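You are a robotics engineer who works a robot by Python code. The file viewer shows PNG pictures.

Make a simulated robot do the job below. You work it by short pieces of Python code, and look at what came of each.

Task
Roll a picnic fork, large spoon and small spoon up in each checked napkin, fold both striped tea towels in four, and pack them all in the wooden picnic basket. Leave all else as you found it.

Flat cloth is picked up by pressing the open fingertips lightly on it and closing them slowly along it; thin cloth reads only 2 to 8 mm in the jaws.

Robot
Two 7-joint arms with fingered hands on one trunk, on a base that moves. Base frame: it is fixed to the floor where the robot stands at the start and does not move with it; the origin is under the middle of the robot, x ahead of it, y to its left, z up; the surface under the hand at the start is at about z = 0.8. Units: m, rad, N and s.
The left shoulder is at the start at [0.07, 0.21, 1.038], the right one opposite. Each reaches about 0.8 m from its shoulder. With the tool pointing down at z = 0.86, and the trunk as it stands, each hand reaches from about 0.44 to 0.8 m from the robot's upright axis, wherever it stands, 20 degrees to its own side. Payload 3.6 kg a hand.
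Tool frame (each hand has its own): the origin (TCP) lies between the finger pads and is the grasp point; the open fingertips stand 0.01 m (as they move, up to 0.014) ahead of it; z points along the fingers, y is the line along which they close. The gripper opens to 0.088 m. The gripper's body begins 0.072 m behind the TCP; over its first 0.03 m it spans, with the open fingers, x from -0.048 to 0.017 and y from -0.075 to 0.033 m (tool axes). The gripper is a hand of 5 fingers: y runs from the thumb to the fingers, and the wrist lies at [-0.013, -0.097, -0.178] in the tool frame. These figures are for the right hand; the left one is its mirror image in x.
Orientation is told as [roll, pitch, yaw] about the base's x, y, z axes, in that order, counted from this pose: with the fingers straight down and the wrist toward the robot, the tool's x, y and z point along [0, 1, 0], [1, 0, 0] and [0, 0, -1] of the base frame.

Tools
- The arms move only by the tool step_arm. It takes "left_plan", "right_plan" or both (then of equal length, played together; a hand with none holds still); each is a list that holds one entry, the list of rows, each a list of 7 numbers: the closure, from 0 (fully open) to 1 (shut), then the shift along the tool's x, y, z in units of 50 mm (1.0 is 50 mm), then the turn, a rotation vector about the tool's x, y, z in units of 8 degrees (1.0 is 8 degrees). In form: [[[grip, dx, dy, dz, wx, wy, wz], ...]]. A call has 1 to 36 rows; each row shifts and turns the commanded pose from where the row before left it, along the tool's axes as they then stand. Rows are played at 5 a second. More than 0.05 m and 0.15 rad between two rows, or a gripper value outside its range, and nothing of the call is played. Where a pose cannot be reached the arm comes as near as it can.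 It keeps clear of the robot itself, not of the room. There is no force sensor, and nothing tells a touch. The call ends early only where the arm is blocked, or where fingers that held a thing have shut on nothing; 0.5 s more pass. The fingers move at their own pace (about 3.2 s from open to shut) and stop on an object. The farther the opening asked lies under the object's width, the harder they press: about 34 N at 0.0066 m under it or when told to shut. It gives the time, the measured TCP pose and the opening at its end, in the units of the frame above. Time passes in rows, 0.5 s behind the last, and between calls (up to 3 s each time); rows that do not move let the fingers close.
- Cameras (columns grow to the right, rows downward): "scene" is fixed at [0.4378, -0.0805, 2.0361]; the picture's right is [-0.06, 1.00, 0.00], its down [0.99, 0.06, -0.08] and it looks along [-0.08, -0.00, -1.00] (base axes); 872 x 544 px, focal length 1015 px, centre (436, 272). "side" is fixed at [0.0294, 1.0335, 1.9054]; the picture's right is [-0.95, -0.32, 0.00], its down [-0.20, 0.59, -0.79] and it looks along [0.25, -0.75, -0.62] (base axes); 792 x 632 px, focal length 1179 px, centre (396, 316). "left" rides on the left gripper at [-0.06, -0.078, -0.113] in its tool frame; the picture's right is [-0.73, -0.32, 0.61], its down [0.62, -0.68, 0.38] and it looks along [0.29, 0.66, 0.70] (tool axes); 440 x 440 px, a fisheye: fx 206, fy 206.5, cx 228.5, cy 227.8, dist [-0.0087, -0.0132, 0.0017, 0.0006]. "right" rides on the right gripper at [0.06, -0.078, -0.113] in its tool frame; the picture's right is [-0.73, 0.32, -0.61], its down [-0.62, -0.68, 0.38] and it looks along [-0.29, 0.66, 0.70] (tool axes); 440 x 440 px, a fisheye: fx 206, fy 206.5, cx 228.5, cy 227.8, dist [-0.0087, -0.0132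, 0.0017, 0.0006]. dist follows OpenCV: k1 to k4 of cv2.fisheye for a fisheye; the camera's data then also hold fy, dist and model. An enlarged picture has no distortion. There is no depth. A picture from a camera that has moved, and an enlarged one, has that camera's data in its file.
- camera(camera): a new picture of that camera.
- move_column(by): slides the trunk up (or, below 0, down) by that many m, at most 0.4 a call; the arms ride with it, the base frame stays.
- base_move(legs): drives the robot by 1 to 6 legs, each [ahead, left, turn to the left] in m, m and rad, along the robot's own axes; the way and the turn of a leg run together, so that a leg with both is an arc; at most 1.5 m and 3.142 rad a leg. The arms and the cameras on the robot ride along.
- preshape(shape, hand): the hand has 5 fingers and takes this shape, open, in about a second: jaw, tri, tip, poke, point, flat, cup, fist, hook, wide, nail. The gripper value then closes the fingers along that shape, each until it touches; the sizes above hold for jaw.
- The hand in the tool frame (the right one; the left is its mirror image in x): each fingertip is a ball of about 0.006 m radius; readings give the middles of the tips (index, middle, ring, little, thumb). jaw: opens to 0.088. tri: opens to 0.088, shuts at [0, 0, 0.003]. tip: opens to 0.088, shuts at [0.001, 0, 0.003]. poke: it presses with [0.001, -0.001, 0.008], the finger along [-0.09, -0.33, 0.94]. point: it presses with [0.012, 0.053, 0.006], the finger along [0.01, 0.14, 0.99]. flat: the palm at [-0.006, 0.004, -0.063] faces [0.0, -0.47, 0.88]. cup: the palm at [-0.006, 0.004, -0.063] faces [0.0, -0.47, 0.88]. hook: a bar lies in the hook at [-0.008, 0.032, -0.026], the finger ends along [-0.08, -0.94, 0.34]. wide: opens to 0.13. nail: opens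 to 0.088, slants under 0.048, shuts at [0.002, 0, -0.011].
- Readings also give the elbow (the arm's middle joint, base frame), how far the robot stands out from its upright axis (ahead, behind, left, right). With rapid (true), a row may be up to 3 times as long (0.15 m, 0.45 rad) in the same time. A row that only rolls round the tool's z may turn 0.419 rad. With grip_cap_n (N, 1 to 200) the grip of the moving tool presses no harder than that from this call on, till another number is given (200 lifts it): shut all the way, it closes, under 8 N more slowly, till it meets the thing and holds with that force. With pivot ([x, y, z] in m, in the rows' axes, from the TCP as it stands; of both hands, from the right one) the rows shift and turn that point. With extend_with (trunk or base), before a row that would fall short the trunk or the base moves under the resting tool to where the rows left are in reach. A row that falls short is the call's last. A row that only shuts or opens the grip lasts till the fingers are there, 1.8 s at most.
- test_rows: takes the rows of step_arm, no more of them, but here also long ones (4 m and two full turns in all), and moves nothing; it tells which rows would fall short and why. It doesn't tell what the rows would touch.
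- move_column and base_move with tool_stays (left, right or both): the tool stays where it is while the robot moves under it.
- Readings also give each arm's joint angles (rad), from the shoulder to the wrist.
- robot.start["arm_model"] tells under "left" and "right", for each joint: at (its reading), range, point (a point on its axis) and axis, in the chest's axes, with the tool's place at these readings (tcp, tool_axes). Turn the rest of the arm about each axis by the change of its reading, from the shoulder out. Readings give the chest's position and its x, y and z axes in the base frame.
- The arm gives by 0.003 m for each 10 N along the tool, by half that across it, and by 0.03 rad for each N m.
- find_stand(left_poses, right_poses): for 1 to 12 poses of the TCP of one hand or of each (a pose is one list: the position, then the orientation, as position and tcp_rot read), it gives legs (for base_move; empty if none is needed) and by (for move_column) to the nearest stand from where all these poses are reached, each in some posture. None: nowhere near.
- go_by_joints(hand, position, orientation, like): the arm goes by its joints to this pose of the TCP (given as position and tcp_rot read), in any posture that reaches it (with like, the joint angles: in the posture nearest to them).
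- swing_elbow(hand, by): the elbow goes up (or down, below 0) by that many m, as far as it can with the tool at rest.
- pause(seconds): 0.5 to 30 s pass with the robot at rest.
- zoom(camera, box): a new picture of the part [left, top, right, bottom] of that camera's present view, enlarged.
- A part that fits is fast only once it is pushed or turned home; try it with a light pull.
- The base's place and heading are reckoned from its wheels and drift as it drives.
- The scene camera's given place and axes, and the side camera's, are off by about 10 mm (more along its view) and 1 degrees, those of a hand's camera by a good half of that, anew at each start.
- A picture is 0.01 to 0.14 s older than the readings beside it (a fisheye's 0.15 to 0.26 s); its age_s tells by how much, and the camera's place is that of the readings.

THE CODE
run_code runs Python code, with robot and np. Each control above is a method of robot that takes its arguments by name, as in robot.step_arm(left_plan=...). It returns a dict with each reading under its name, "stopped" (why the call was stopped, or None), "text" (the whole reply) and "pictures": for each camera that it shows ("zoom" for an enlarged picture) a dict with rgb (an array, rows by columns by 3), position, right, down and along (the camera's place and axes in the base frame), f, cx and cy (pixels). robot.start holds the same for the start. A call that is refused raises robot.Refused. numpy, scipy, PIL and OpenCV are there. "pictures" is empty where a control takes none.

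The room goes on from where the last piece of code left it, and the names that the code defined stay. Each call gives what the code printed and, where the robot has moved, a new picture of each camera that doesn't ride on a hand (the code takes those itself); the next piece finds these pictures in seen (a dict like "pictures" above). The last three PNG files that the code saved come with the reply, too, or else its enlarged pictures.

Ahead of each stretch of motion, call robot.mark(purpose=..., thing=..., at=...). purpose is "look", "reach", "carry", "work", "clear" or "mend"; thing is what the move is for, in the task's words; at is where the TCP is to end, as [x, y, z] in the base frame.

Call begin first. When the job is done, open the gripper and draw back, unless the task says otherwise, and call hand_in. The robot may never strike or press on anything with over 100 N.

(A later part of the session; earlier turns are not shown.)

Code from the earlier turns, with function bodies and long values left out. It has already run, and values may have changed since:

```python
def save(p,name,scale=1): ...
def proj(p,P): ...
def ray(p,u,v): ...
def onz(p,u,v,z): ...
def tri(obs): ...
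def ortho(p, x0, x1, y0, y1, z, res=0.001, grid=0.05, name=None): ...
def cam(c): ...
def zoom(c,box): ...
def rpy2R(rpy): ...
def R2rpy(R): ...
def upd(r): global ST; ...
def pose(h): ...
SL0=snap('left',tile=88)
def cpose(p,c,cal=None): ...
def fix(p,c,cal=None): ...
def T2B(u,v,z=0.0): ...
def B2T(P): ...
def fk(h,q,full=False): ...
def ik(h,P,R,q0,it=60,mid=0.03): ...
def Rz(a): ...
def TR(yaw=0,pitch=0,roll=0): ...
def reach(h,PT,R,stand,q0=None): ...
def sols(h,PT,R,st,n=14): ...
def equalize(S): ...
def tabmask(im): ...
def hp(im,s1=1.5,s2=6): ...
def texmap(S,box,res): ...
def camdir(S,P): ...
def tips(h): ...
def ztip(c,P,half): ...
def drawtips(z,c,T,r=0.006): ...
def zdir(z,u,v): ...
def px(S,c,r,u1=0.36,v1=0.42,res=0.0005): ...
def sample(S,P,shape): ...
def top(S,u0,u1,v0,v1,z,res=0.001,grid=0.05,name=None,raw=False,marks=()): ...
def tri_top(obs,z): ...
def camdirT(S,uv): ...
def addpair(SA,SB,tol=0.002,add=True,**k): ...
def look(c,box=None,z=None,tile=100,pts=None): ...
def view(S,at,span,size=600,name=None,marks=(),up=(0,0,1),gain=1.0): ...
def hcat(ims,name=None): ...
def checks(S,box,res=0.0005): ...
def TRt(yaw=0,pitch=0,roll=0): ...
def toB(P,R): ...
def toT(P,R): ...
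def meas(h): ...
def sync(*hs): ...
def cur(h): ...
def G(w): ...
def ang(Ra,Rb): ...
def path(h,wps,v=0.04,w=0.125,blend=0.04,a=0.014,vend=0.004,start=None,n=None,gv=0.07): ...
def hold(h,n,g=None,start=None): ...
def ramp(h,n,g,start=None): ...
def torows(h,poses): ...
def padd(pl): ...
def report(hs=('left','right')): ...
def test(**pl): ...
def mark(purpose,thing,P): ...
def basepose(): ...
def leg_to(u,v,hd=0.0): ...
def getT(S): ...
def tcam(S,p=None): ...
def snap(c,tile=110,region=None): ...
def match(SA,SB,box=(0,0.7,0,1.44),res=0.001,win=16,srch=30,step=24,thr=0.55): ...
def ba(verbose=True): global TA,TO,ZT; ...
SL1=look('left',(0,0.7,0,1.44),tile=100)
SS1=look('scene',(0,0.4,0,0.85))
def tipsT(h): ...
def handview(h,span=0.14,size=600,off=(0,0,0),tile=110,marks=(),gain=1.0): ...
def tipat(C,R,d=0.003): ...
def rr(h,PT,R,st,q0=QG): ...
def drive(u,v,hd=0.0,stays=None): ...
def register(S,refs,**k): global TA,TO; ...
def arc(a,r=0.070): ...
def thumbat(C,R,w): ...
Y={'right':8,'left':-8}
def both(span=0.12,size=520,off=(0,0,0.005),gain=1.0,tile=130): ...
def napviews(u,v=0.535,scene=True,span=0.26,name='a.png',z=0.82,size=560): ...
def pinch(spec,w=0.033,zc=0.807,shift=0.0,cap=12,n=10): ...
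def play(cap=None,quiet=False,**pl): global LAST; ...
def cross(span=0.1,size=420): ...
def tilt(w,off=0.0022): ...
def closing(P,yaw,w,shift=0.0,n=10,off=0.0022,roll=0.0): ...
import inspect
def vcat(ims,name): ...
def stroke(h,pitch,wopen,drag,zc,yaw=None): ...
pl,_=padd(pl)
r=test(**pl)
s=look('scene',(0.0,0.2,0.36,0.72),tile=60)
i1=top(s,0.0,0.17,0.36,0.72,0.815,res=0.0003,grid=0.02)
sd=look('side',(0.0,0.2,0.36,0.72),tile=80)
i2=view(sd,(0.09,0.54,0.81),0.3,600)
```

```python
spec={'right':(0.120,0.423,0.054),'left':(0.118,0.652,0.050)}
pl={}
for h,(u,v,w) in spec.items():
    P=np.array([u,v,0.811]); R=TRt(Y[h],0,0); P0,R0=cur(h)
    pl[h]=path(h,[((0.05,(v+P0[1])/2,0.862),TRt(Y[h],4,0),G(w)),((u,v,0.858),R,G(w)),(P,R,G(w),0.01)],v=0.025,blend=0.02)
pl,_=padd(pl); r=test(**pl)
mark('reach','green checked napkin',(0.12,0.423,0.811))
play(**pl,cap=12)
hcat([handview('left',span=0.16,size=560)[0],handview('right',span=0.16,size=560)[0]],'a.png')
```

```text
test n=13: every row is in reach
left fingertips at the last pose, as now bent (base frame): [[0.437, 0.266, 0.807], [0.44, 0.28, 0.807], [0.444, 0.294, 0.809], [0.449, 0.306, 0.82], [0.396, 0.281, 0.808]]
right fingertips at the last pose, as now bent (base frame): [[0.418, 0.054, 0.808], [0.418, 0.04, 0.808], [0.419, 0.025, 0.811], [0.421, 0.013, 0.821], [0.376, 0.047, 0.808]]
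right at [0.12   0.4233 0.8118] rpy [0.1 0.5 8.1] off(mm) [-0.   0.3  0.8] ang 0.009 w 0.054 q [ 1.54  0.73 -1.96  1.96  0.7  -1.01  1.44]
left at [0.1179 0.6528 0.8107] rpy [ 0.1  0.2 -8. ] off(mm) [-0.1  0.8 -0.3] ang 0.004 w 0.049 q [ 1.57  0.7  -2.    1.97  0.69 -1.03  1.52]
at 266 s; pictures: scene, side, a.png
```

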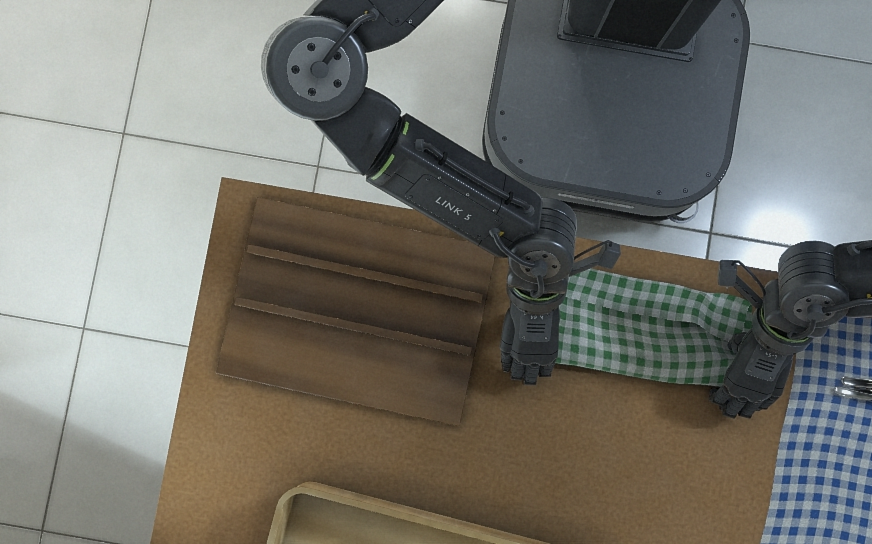

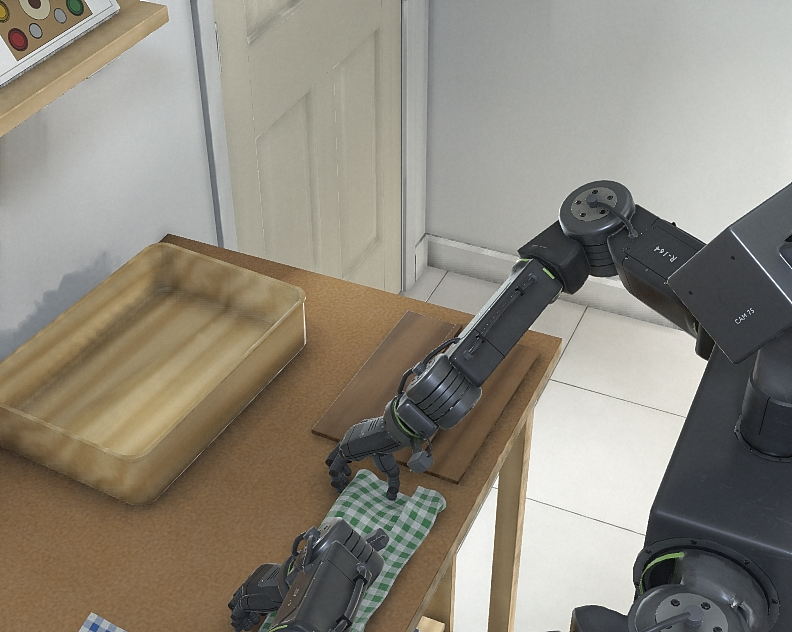

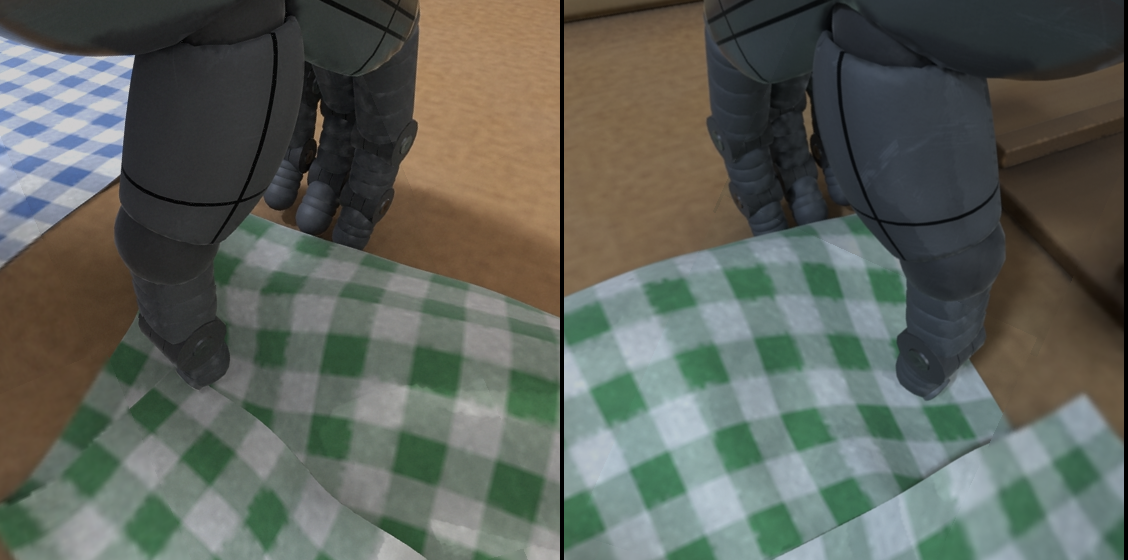

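```python
pl={}
for h,(u,v,w) in spec.items():
    P=np.array([u,v,0.8105]); R=TRt(Y[h],-1,0)
    pl[h]=[(P,R,G(w+(0.006-w)*k/9)) for k in range(1,10)]+[(P,R,1.0)]*2
mark('work','green checked napkin',(0.12,0.423,0.8105))
try:
    play(**pl,cap=12)
except RuntimeError as e: print('stop')
a,b=napviews(0.11)
```

```text
right at [0.1196 0.4237 0.8114] rpy [ 0.2 -0.5  8.2] off(mm) [-0.4  0.7  0.9] ang 0.009 w 0.0095 q [ 1.53  0.73 -1.96  1.97  0.67 -1.01  1.45]
left at [0.1176 0.6524 0.8104] rpy [-0.1 -1.  -8. ] off(mm) [-0.4  0.4 -0.1] ang 0.002 w 0.0095 q [ 1.57  0.7  -2.    1.98  0.65 -1.03  1.53]
at 270 s; pictures: scene, side, a.png
```

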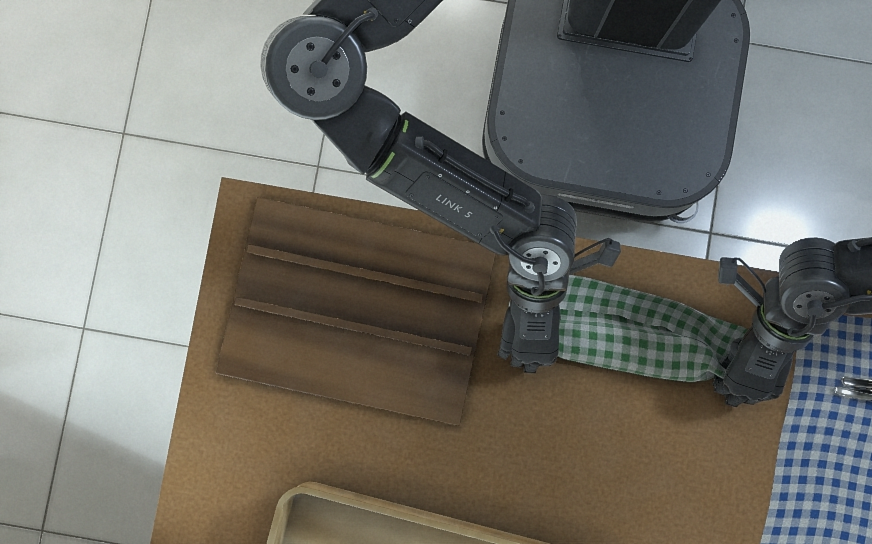

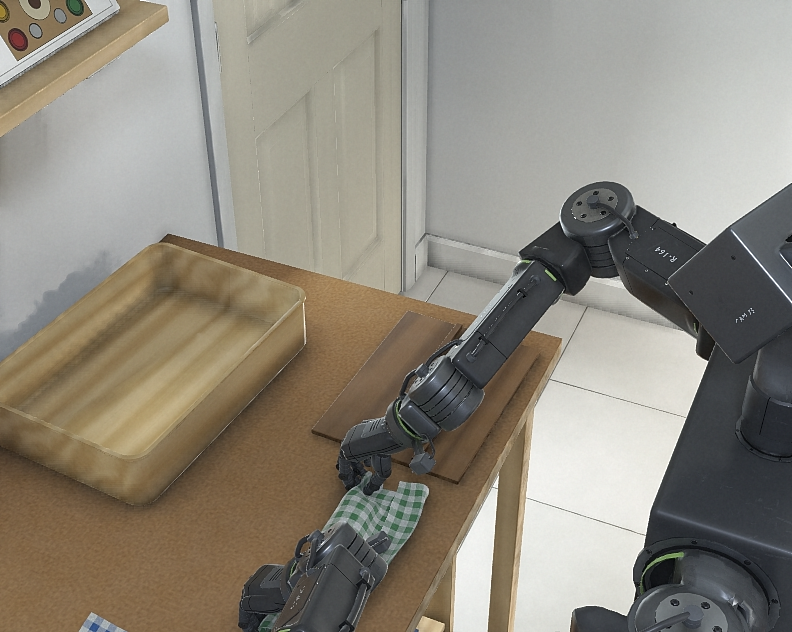

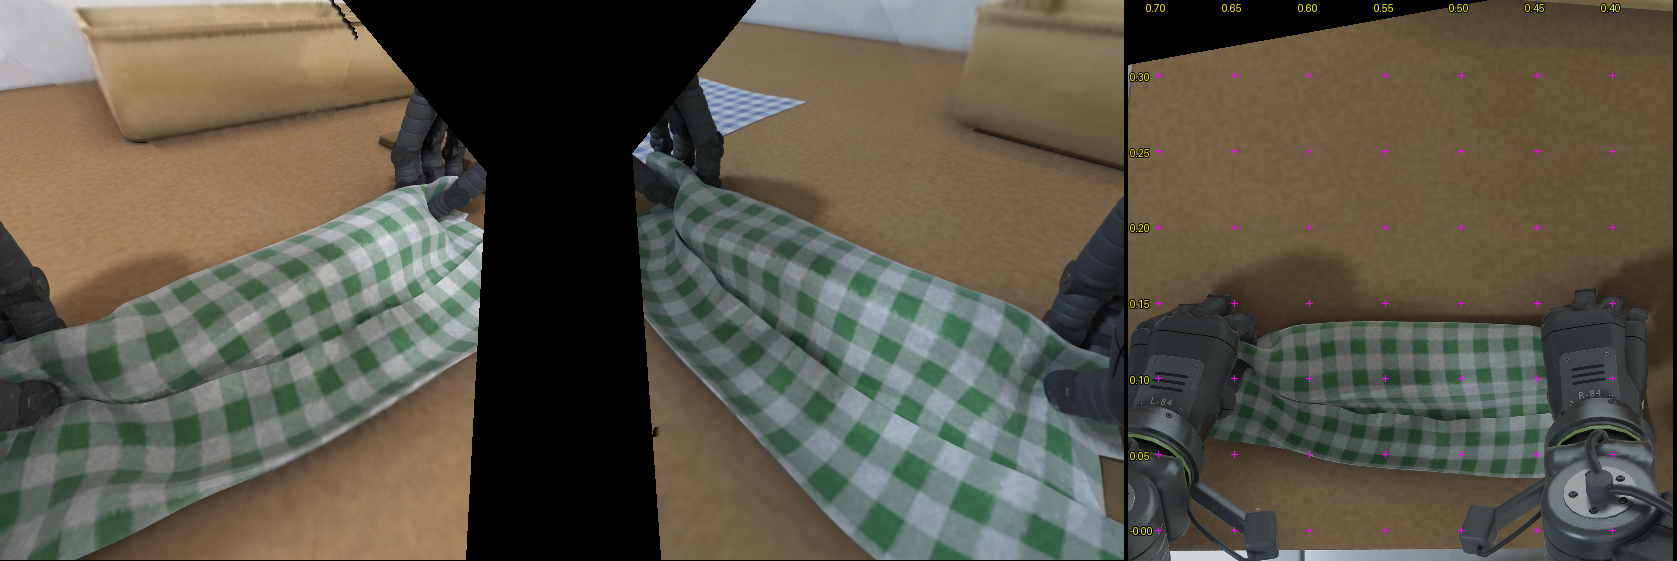

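```python
pl={}
for h,(u,v,w) in spec.items():
    R=TRt(Y[h],0,0)
    pl[h]=path(h,[((0.122,v,0.835),R,1.0,0.008),((0.15,v,0.875),R,1.0,0.012)],v=0.012,blend=0.02)
pl,_=padd(pl)
mark('work','green checked napkin',(0.15,0.423,0.875))
play(**pl,cap=15)
a,b=napviews(0.13,z=0.845)
```

```text
right at [0.15   0.4238 0.8749] rpy [0.2 0.1 8.2] off(mm) [-0.   0.8 -0.1] ang 0.005 w 0.005 q [ 1.65  0.73 -1.89  1.91  0.9  -1.03  1.29]
left at [0.1495 0.6525 0.873 ] rpy [-0.1  0.1 -8. ] off(mm) [-0.5  0.5 -2. ] ang 0.003 w 0.0062 q [ 1.71  0.68 -1.97  1.91  0.9  -1.02  1.37]
at 273 s; pictures: scene, side, a.png
```

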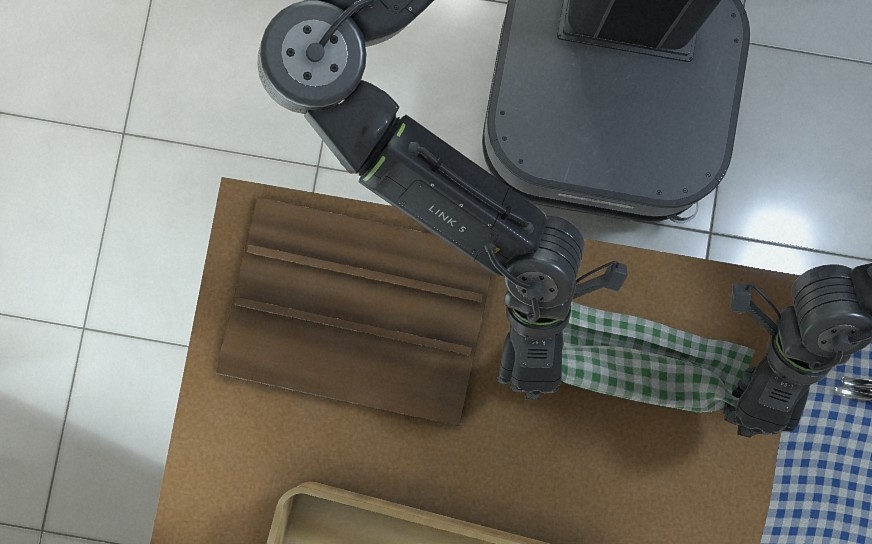

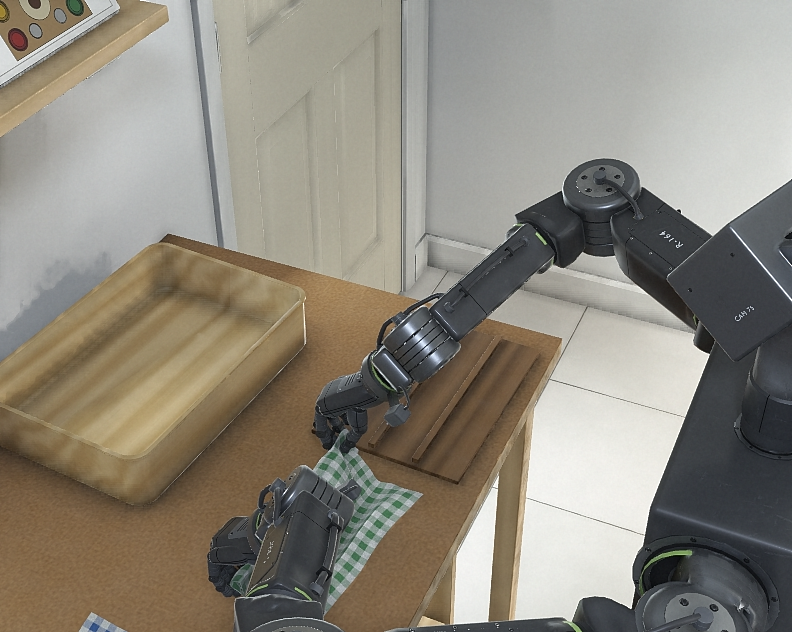

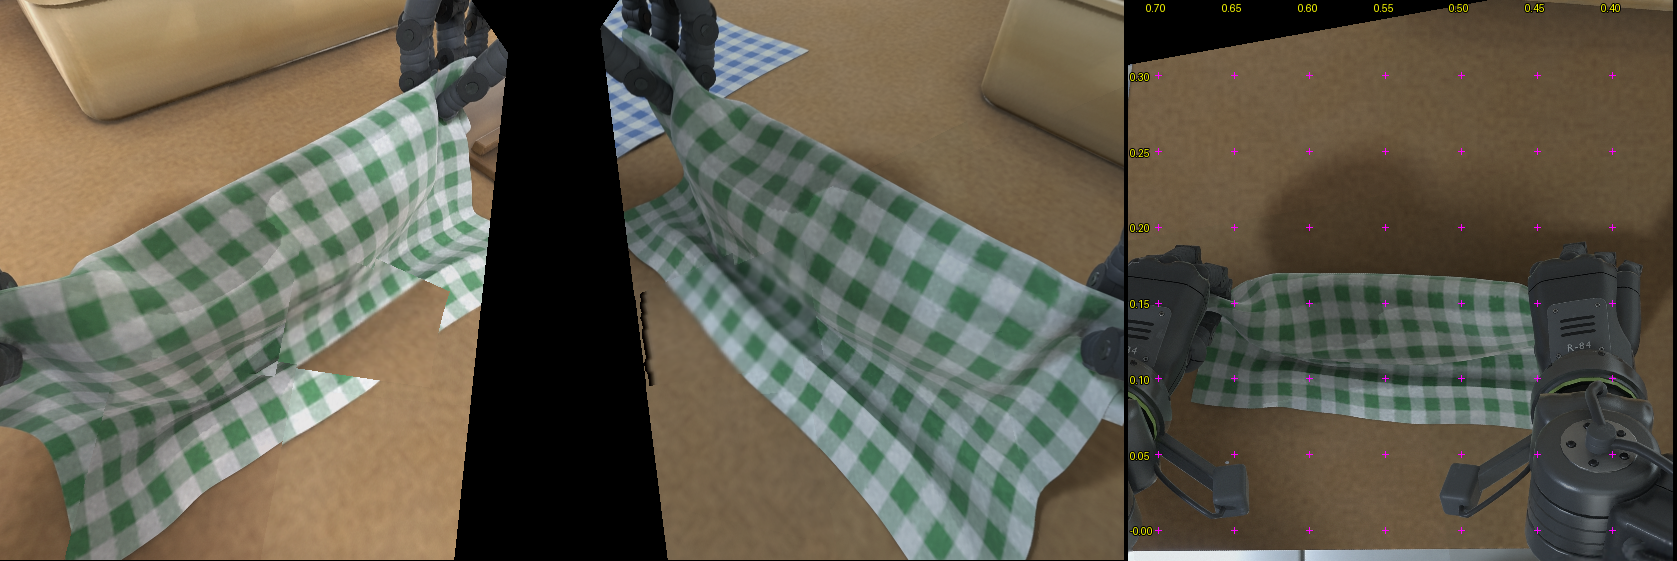

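```python
sd=look('side',(0.0,0.25,0.36,0.72),z=[0.8,0.9],tile=70)
i2=view(sd,(0.14,0.47,0.84),0.22,600)
bx=(0.03,0.2,0.38,0.70)
a=look('left',bx,z=[0.8,0.88],tile=110); b=look('right',bx,z=[0.8,0.88],tile=110)
hcat([view(a,(0.13,0.5,0.84),0.22,600),view(b,(0.13,0.57,0.84),0.22,600),i2],'a.png')
report()
```

```text
left at [0.1495 0.6525 0.873 ] rpy [-0.1  0.1 -8. ] off(mm) [-0.5  0.5 -2. ] ang 0.003 w 0.0062 q [ 1.71  0.68 -1.97  1.91  0.9  -1.02  1.37]
right at [0.15   0.4238 0.8749] rpy [0.2 0.1 8.2] off(mm) [-0.   0.8 -0.1] ang 0.005 w 0.005 q [ 1.65  0.73 -1.89  1.91  0.9  -1.03  1.29]
at 273 s; pictures: a.png
```

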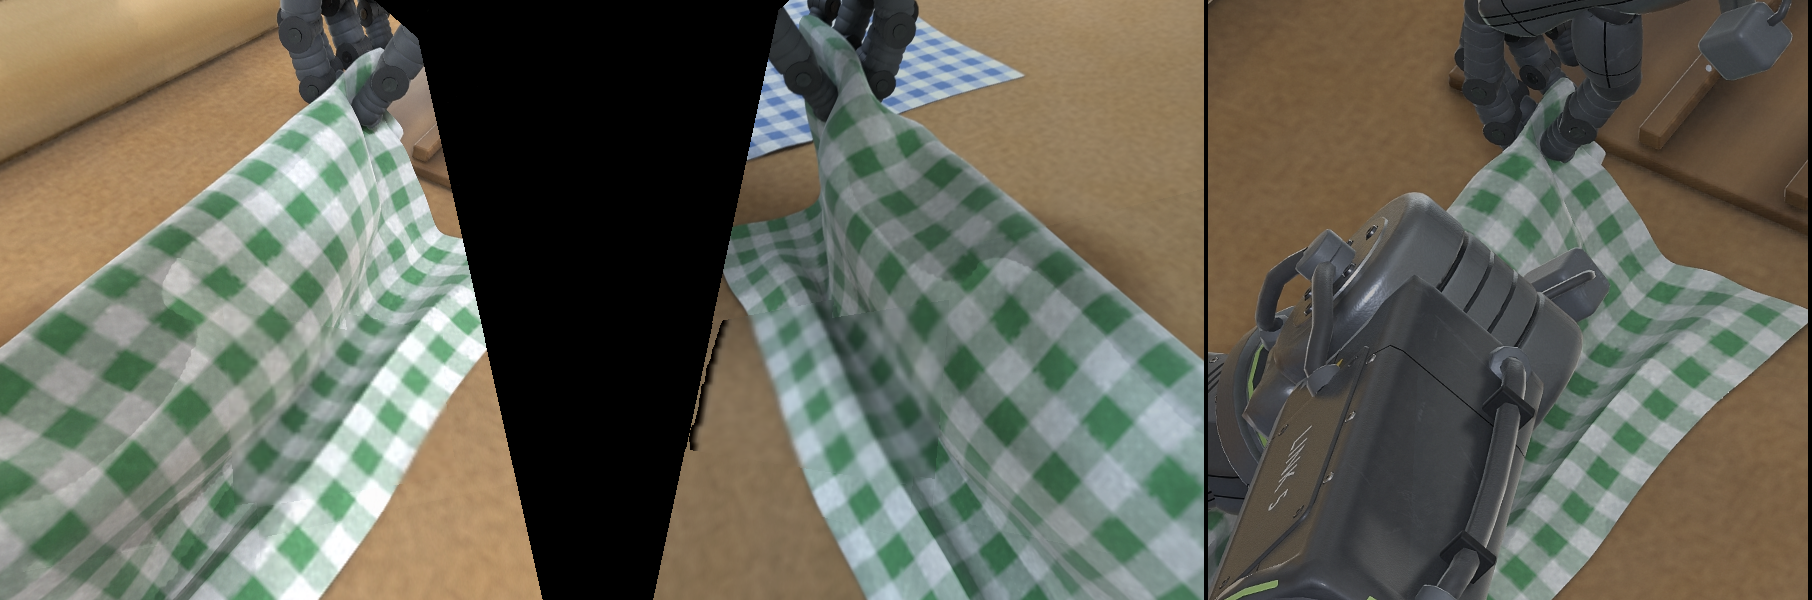

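```python
pl={}
for h,(u,v,w) in spec.items():
    R=TRt(Y[h],0,0); v=v-0.005
    pl[h]=path(h,[((0.20,v,0.925),R,1.0),((0.27,v,0.945),R,1.0),((0.285,v,0.935),R,1.0,0.01),((0.25,v,0.905),R,1.0,0.012),((0.20,v,0.865),R,1.0,0.012),((0.165,v,0.852),R,1.0,0.012)],v=0.02,blend=0.025)
pl,_=padd(pl); r=test(**pl)
pl2={}
for h,(u,v,w) in spec.items():
    p=pl[h][-1]; v=v-0.005
    pl2[h]=pl[h]+path(h,[((0.17,v,0.835),TRt(Y[h],10,0),1.0),((0.215,v,0.82),TRt(Y[h],40,0),1.0)],start=p,v=0.012)
pl2,_=padd(pl2)
try: r2=test(**{h:p[::2] for h,p in pl2.items()})
except Exception as e: print(e)
if 'every row' in r['text']:
    mark('work','green checked napkin',pl['right'][-1][0])
    play(**pl,cap=15)
    a,b=napviews(0.18,z=0.825)
```

```text
test n=22: every row is in reach
left fingertips at the last pose, as now bent (base frame): [[0.472, 0.258, 0.848], [0.475, 0.274, 0.848], [0.474, 0.289, 0.851], [0.478, 0.299, 0.861], [0.461, 0.266, 0.851]]
right fingertips at the last pose, as now bent (base frame): [[0.451, 0.045, 0.849], [0.45, 0.03, 0.849], [0.446, 0.016, 0.852], [0.448, 0.003, 0.862], [0.439, 0.039, 0.852]]
test n=14: every row is in reach
left fingertips at the last pose, as now bent (base frame): [[0.51, 0.255, 0.814], [0.513, 0.27, 0.814], [0.514, 0.285, 0.82], [0.524, 0.294, 0.827], [0.503, 0.262, 0.824]]
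right fingertips at the last pose, as now bent (base frame): [[0.489, 0.04, 0.815], [0.488, 0.025, 0.816], [0.487, 0.011, 0.821], [0.494, -0.001, 0.828], [0.481, 0.035, 0.824]]
right at [0.1651 0.4193 0.8522] rpy [0.1 0.  8.2] off(mm) [0.1 1.3 0.2] ang 0.004 w 0.005 q [ 1.63  0.7  -1.92  1.83  0.88 -0.96  1.28]
left at [0.1646 0.6476 0.8505] rpy [-0.   0.1 -7.9] off(mm) [-0.4  0.6 -1.5] ang 0.003 w 0.0062 q [ 1.66  0.64 -1.97  1.83  0.87 -0.97  1.37]
at 278 s; pictures: scene, side, a.png
```

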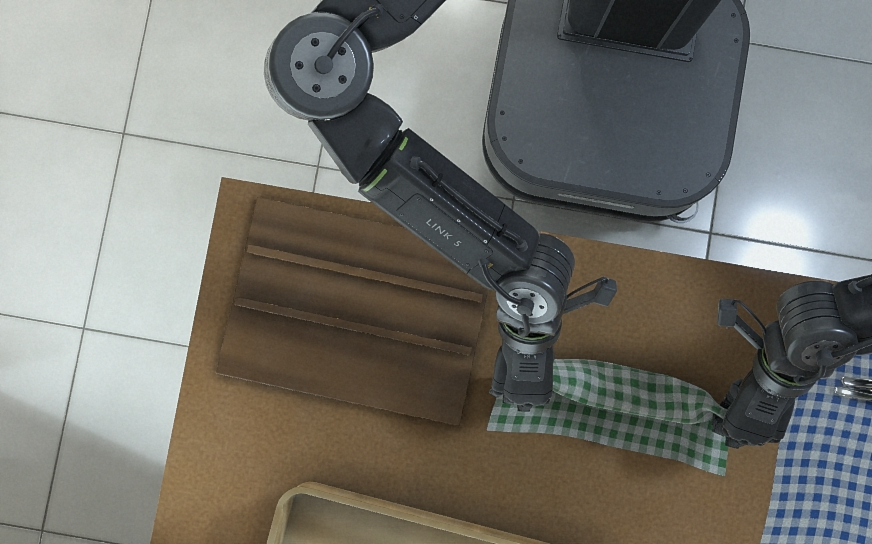

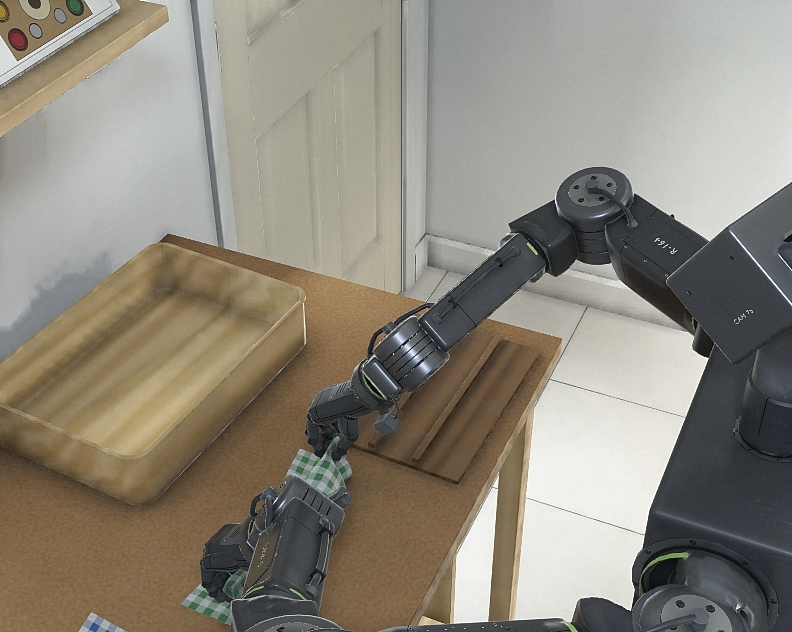

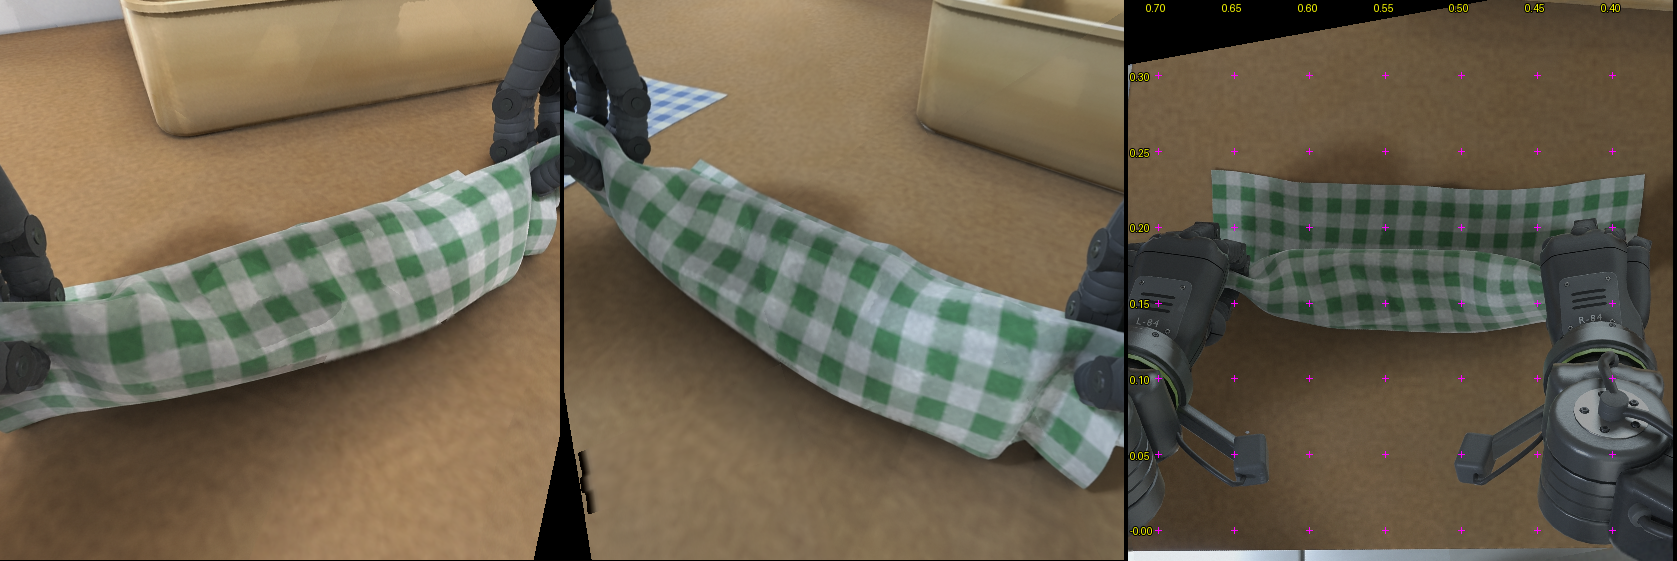

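```python
pl={}
for h,(u,v,w) in spec.items():
    v=v-0.005; y=Y[h]
    pl[h]=path(h,[((0.135,v,0.840),TRt(y,0,0),1.0,0.01),((0.135,v,0.836),TRt(y,12,0),1.0,0.01),((0.165,v,0.836),TRt(y,30,0),1.0,0.012),((0.195,v,0.823),TRt(y,50,0),1.0,0.012)],v=0.012,blend=0.012,w=0.11)
pl,_=padd(pl); r=test(**pl)
if 'every row' in r['text']:
    mark('work','green checked napkin',pl['right'][-1][0])
    play(**pl,cap=15)
    a,b=napviews(0.17,z=0.82)
```

```text
test n=12: left hand would fall short: row 12 (row 12: joint 6 at its end (1 is at the shoulder); short by 0.006 m and 0.07 rad; no clear posture reaches the last pose from here; it does with the base 0.1 m ahead and 0.0 to the left; it does with the tool turned by [0.14, -0.419, -0.279] rad about the base axes; with extend_with the robot looks for a place from which the rows are in reach)
right hand would fall short: row 12 (row 12: joint 6 at its end (1 is at the shoulder); short by 0.006 m and 0.07 rad; no clear posture reaches the last pose from here; it does with the base 0.1 m ahead and 0.0 to the left; it does with the tool turned by [0.244, -0.367, -0.279] rad about the base axes; with extend_w
at 278 s; pictures: scene, side
```

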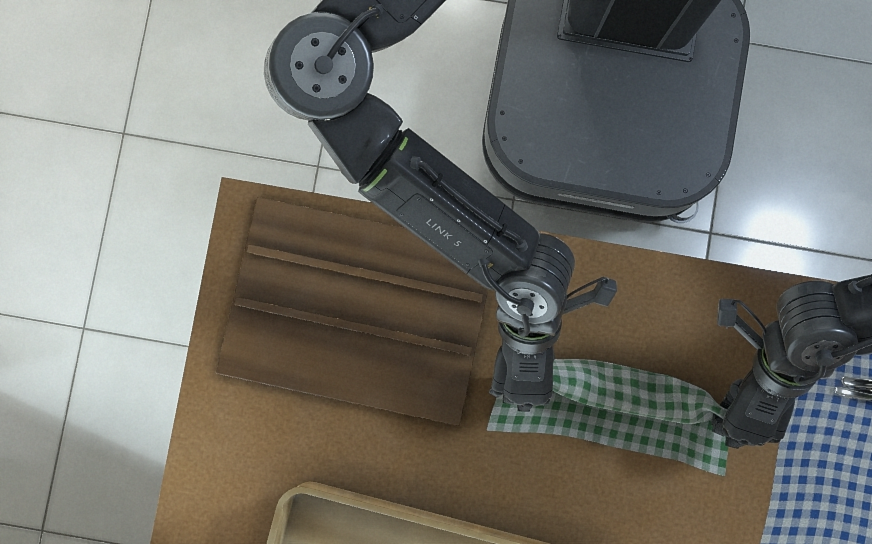

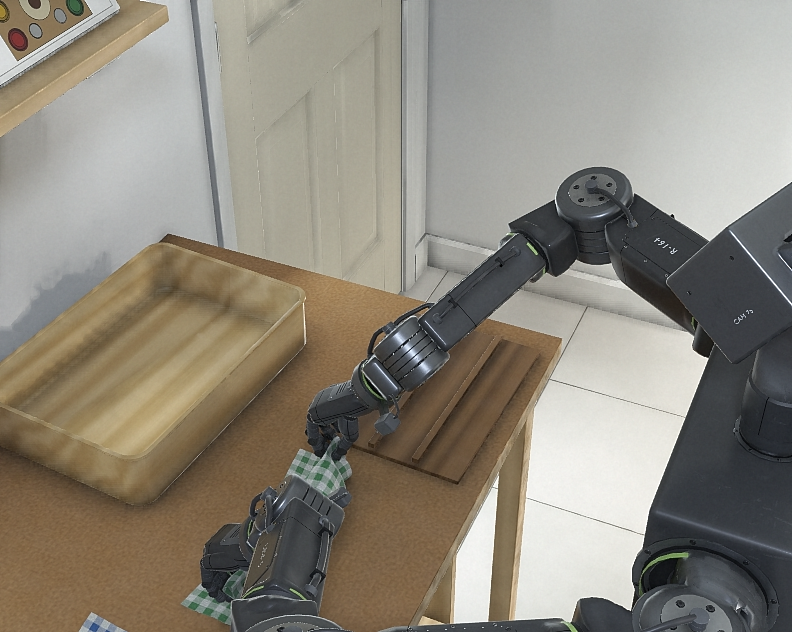

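```python
pl={}
for h,(u,v,w) in spec.items():
    v=v-0.005; y=Y[h]
    pl[h]=path(h,[((0.135,v,0.840),TRt(y,0,0),1.0,0.01),((0.135,v,0.836),TRt(y,10,0),1.0,0.01),((0.165,v,0.836),TRt(y,26,0),1.0,0.012),((0.195,v,0.822),TRt(y,42,0),1.0,0.012)],v=0.012,blend=0.012,w=0.11)
pl,_=padd(pl); r=test(**pl)
if 'every row' in r['text']:
    mark('work','green checked napkin',pl['right'][-1][0])
    play(**pl,cap=15)
    a,b=napviews(0.17,z=0.82)
```

```text
test n=11: every row is in reach
left fingertips at the last pose, as now bent (base frame): [[0.497, 0.256, 0.812], [0.501, 0.272, 0.812], [0.502, 0.286, 0.818], [0.513, 0.295, 0.824], [0.491, 0.263, 0.823]]
right fingertips at the last pose, as now bent (base frame): [[0.476, 0.041, 0.813], [0.476, 0.026, 0.814], [0.475, 0.012, 0.819], [0.483, 0.0, 0.825], [0.469, 0.036, 0.823]]
right at [0.1954 0.4189 0.8222] rpy [-0.  42.2  8.1] off(mm) [0.4 0.9 0.2] ang 0.004 w 0.005 q [ 1.52  0.16 -1.95  0.67  1.88 -1.38  0.32]
left at [0.195  0.6477 0.8203] rpy [-0.1 42.3 -8. ] off(mm) [-0.   0.7 -1.7] ang 0.005 w 0.0053 q [ 1.51  0.13 -1.92  0.66  1.86 -1.39  0.36]
at 282 s; pictures: scene, side, a.png
```

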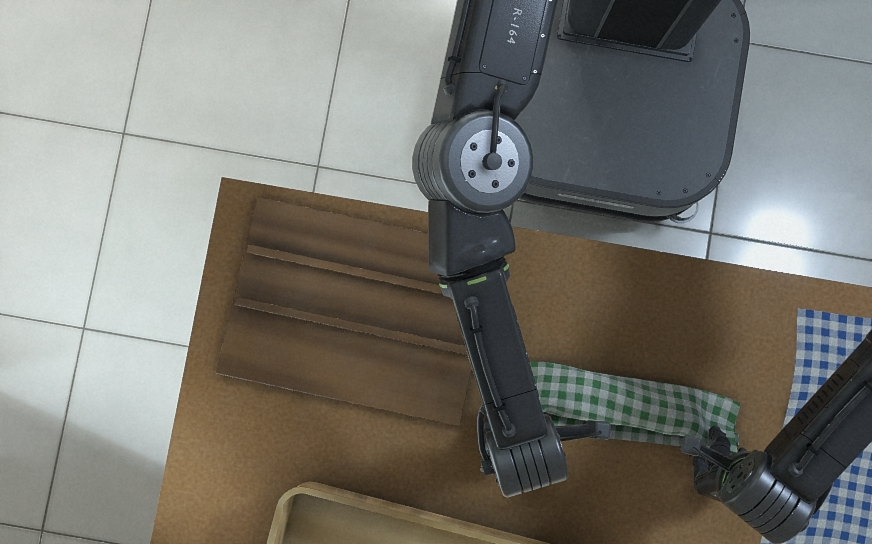

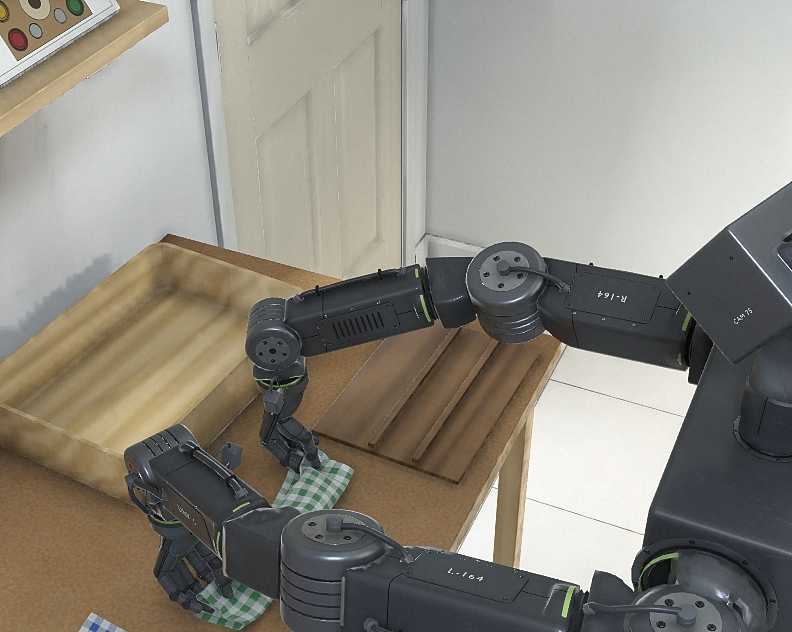

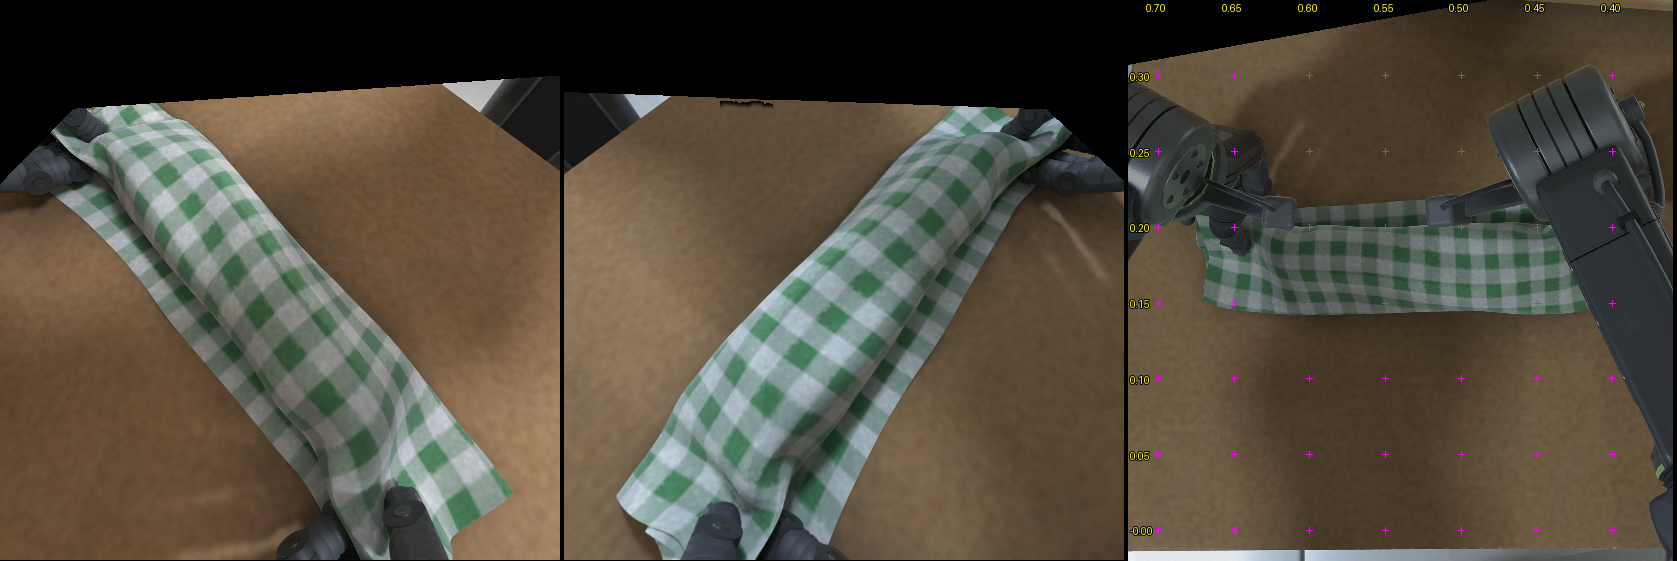

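```python
pl={}
for h,(u,v,w) in spec.items():
    v=v-0.005; y=Y[h]
    R1=TRt(y,34,0); P1=np.array([0.213,v,0.819])
    p=path(h,[(P1,R1,1.0,0.008)],v=0.008)
    p+=[(P1,R1,G(0.008))]
    P2=P1-R1[:,1]*0.010
    p+=path(h,[(P2,R1,G(0.028),0.004),(P2+[0.018,0,0.002],TRt(y,26,0),G(0.032),0.008),(P2+[0.024,0,0.05],TRt(y,8,0),G(0.04),0.015)],start=p[-1],blend=0.006,w=0.11)
    pl[h]=p
pl,_=padd(pl); r=test(**pl)
if 'every row' in r['text']:
    mark('clear','green checked napkin',pl['right'][-1][0])
    play(**pl,cap=15)
    a,b=napviews(0.19,z=0.82)
```

```text
test n=22: every row is in reach
left fingertips at the last pose, as now bent (base frame): [[0.534, 0.253, 0.869], [0.538, 0.268, 0.869], [0.537, 0.283, 0.873], [0.542, 0.294, 0.883], [0.524, 0.261, 0.873]]
right fingertips at the last pose, as now bent (base frame): [[0.514, 0.037, 0.87], [0.513, 0.022, 0.87], [0.509, 0.008, 0.874], [0.513, -0.005, 0.884], [0.502, 0.032, 0.875]]
right at [0.2289 0.4176 0.8742] rpy [-0.   8.4  8.2] off(mm) [ 0.1  0.8 -0.4] ang 0.008 w 0.0384 q [ 1.78  0.48 -2.08  1.4   1.43 -0.84  0.9 ]
left at [0.2288 0.649  0.8728] rpy [ 0.   8.1 -8. ] off(mm) [ 0.   0.8 -1.8] ang 0.001 w 0.0389 q [ 1.77  0.45 -2.06  1.41  1.38 -0.87  0.96]
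at 287 s; pictures: scene, side, a.png
```

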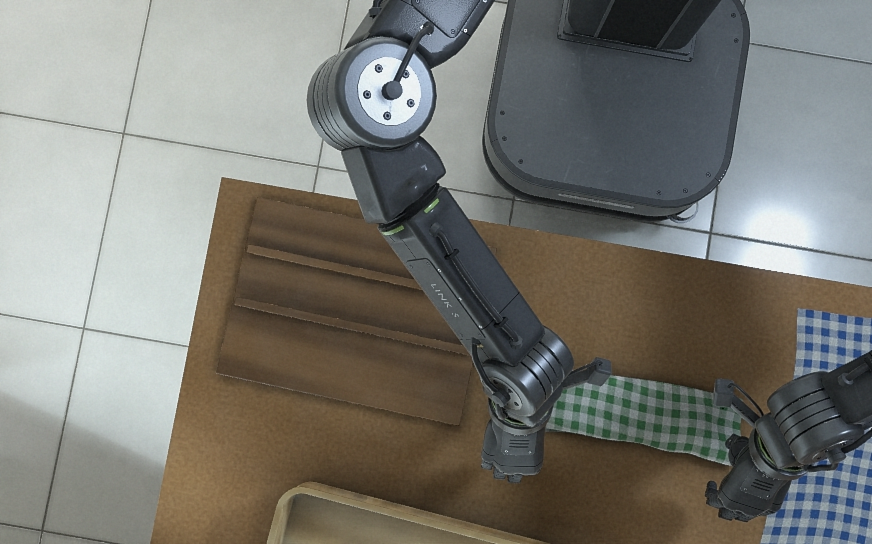

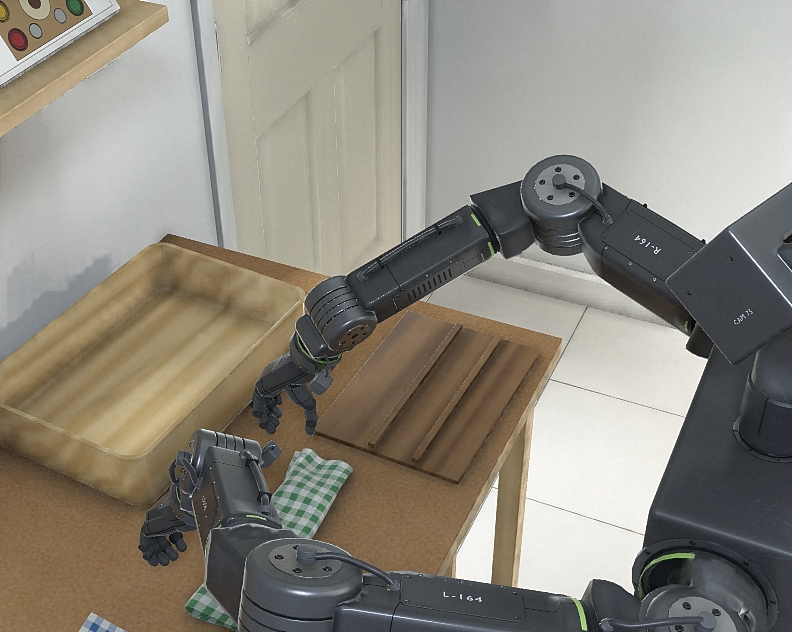

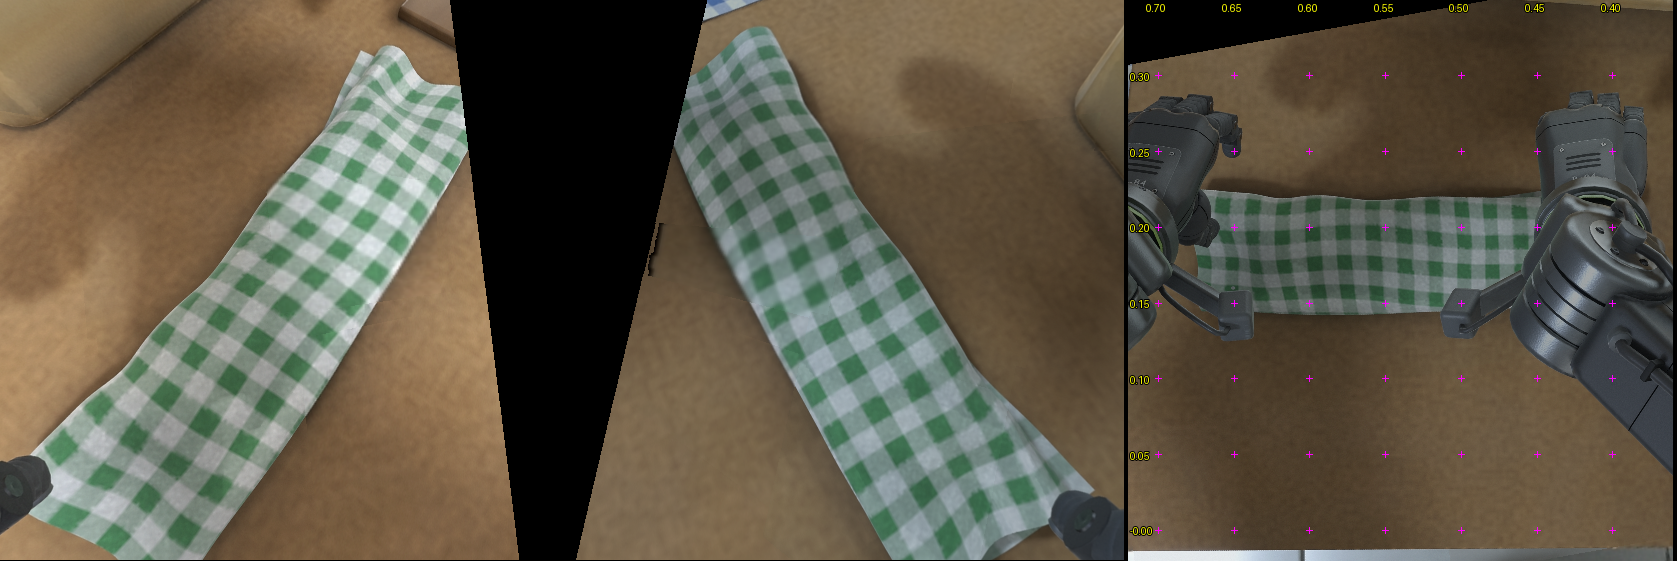

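```python
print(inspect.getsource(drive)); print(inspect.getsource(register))
mark('reach','blue checked napkin',(0.229,0.418+0.343,0.874))
drive(-0.40,0.881,0.0)
print(basepose()); report()
```

```text
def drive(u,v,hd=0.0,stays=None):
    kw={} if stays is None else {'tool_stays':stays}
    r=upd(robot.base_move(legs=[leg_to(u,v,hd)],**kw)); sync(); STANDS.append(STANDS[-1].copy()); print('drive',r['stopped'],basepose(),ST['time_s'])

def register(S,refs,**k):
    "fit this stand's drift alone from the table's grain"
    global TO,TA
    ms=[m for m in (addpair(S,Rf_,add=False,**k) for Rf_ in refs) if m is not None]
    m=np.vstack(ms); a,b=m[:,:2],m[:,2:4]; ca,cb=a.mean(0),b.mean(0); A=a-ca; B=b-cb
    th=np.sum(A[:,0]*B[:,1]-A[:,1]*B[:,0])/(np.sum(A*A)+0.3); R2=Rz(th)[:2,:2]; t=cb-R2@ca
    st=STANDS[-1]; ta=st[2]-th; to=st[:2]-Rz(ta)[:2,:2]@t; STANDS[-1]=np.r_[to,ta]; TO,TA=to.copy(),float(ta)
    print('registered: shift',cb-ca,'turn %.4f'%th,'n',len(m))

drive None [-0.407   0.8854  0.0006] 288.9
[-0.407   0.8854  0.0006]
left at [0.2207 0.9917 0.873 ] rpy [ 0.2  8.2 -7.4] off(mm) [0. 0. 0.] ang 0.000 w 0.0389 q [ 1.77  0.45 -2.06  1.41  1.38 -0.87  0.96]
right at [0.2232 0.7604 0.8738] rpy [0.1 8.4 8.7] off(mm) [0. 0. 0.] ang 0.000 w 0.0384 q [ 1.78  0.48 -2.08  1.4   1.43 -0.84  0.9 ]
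at 289 s; pictures: scene, side
```

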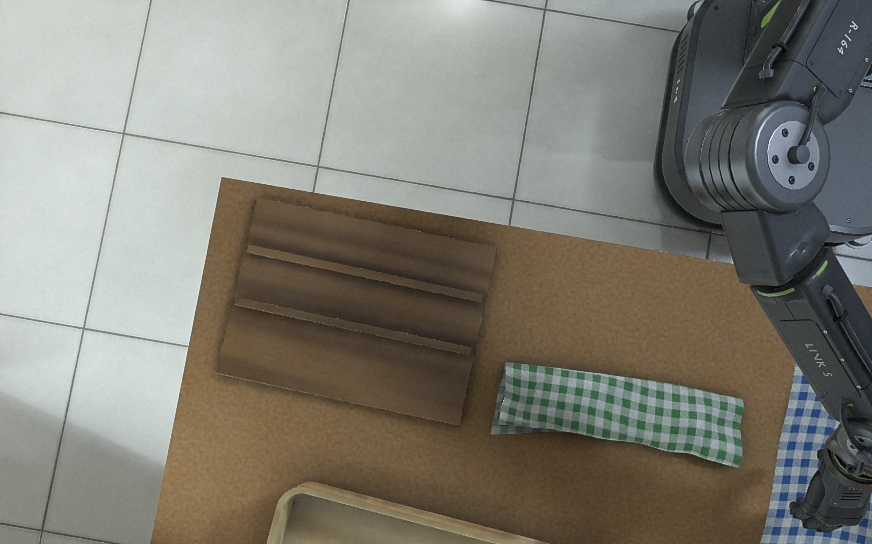

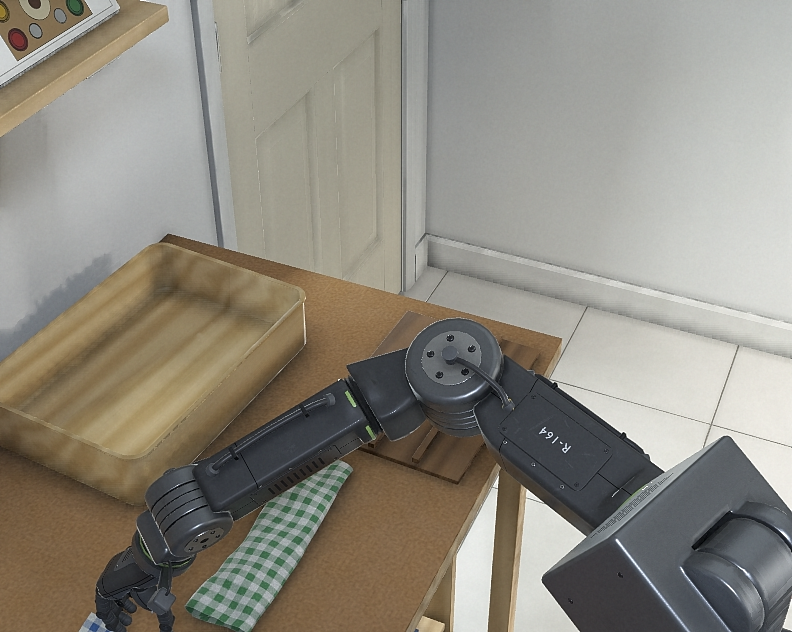

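```python
bx=(0.0,0.5,0.62,1.15)
a=look('left',bx,tile=110); b=look('right',bx,tile=110)
try:
    register(a,[SS1,SL1,SL0],srch=15)
except Exception as e: print('reg',e)
print(basepose()); report()
ia=top(a,-0.02,0.35,0.69,1.06,0.803,res=0.0005,grid=0.02); ib=top(b,-0.02,0.35,0.69,1.06,0.803,res=0.0005,grid=0.02)
hcat([ia,ib],'a.png')
```

```text
left scene few 1
left left 77 74 shift [-0.0014  0.0005] sd [0.0026 0.0015] score 0.8
left left 94 81 shift [-0.0019 -0.0003] sd [0.0027 0.0013] score 0.79
registered: shift [-0.0017  0.0001] turn 0.0088 n 155
[-0.4091  0.8785  0.0093]
left at [0.2177 0.9903 0.873 ] rpy [ 0.2  8.2 -6.9] off(mm) [0. 0. 0.] ang 0.000 w 0.0389 q [ 1.77  0.45 -2.06  1.41  1.38 -0.87  0.96]
right at [0.2222 0.759  0.8738] rpy [0.1 8.4 9.2] off(mm) [0. 0. 0.] ang 0.000 w 0.0384 q [ 1.78  0.48 -2.08  1.4   1.43 -0.84  0.9 ]
at 289 s; pictures: a.png
```

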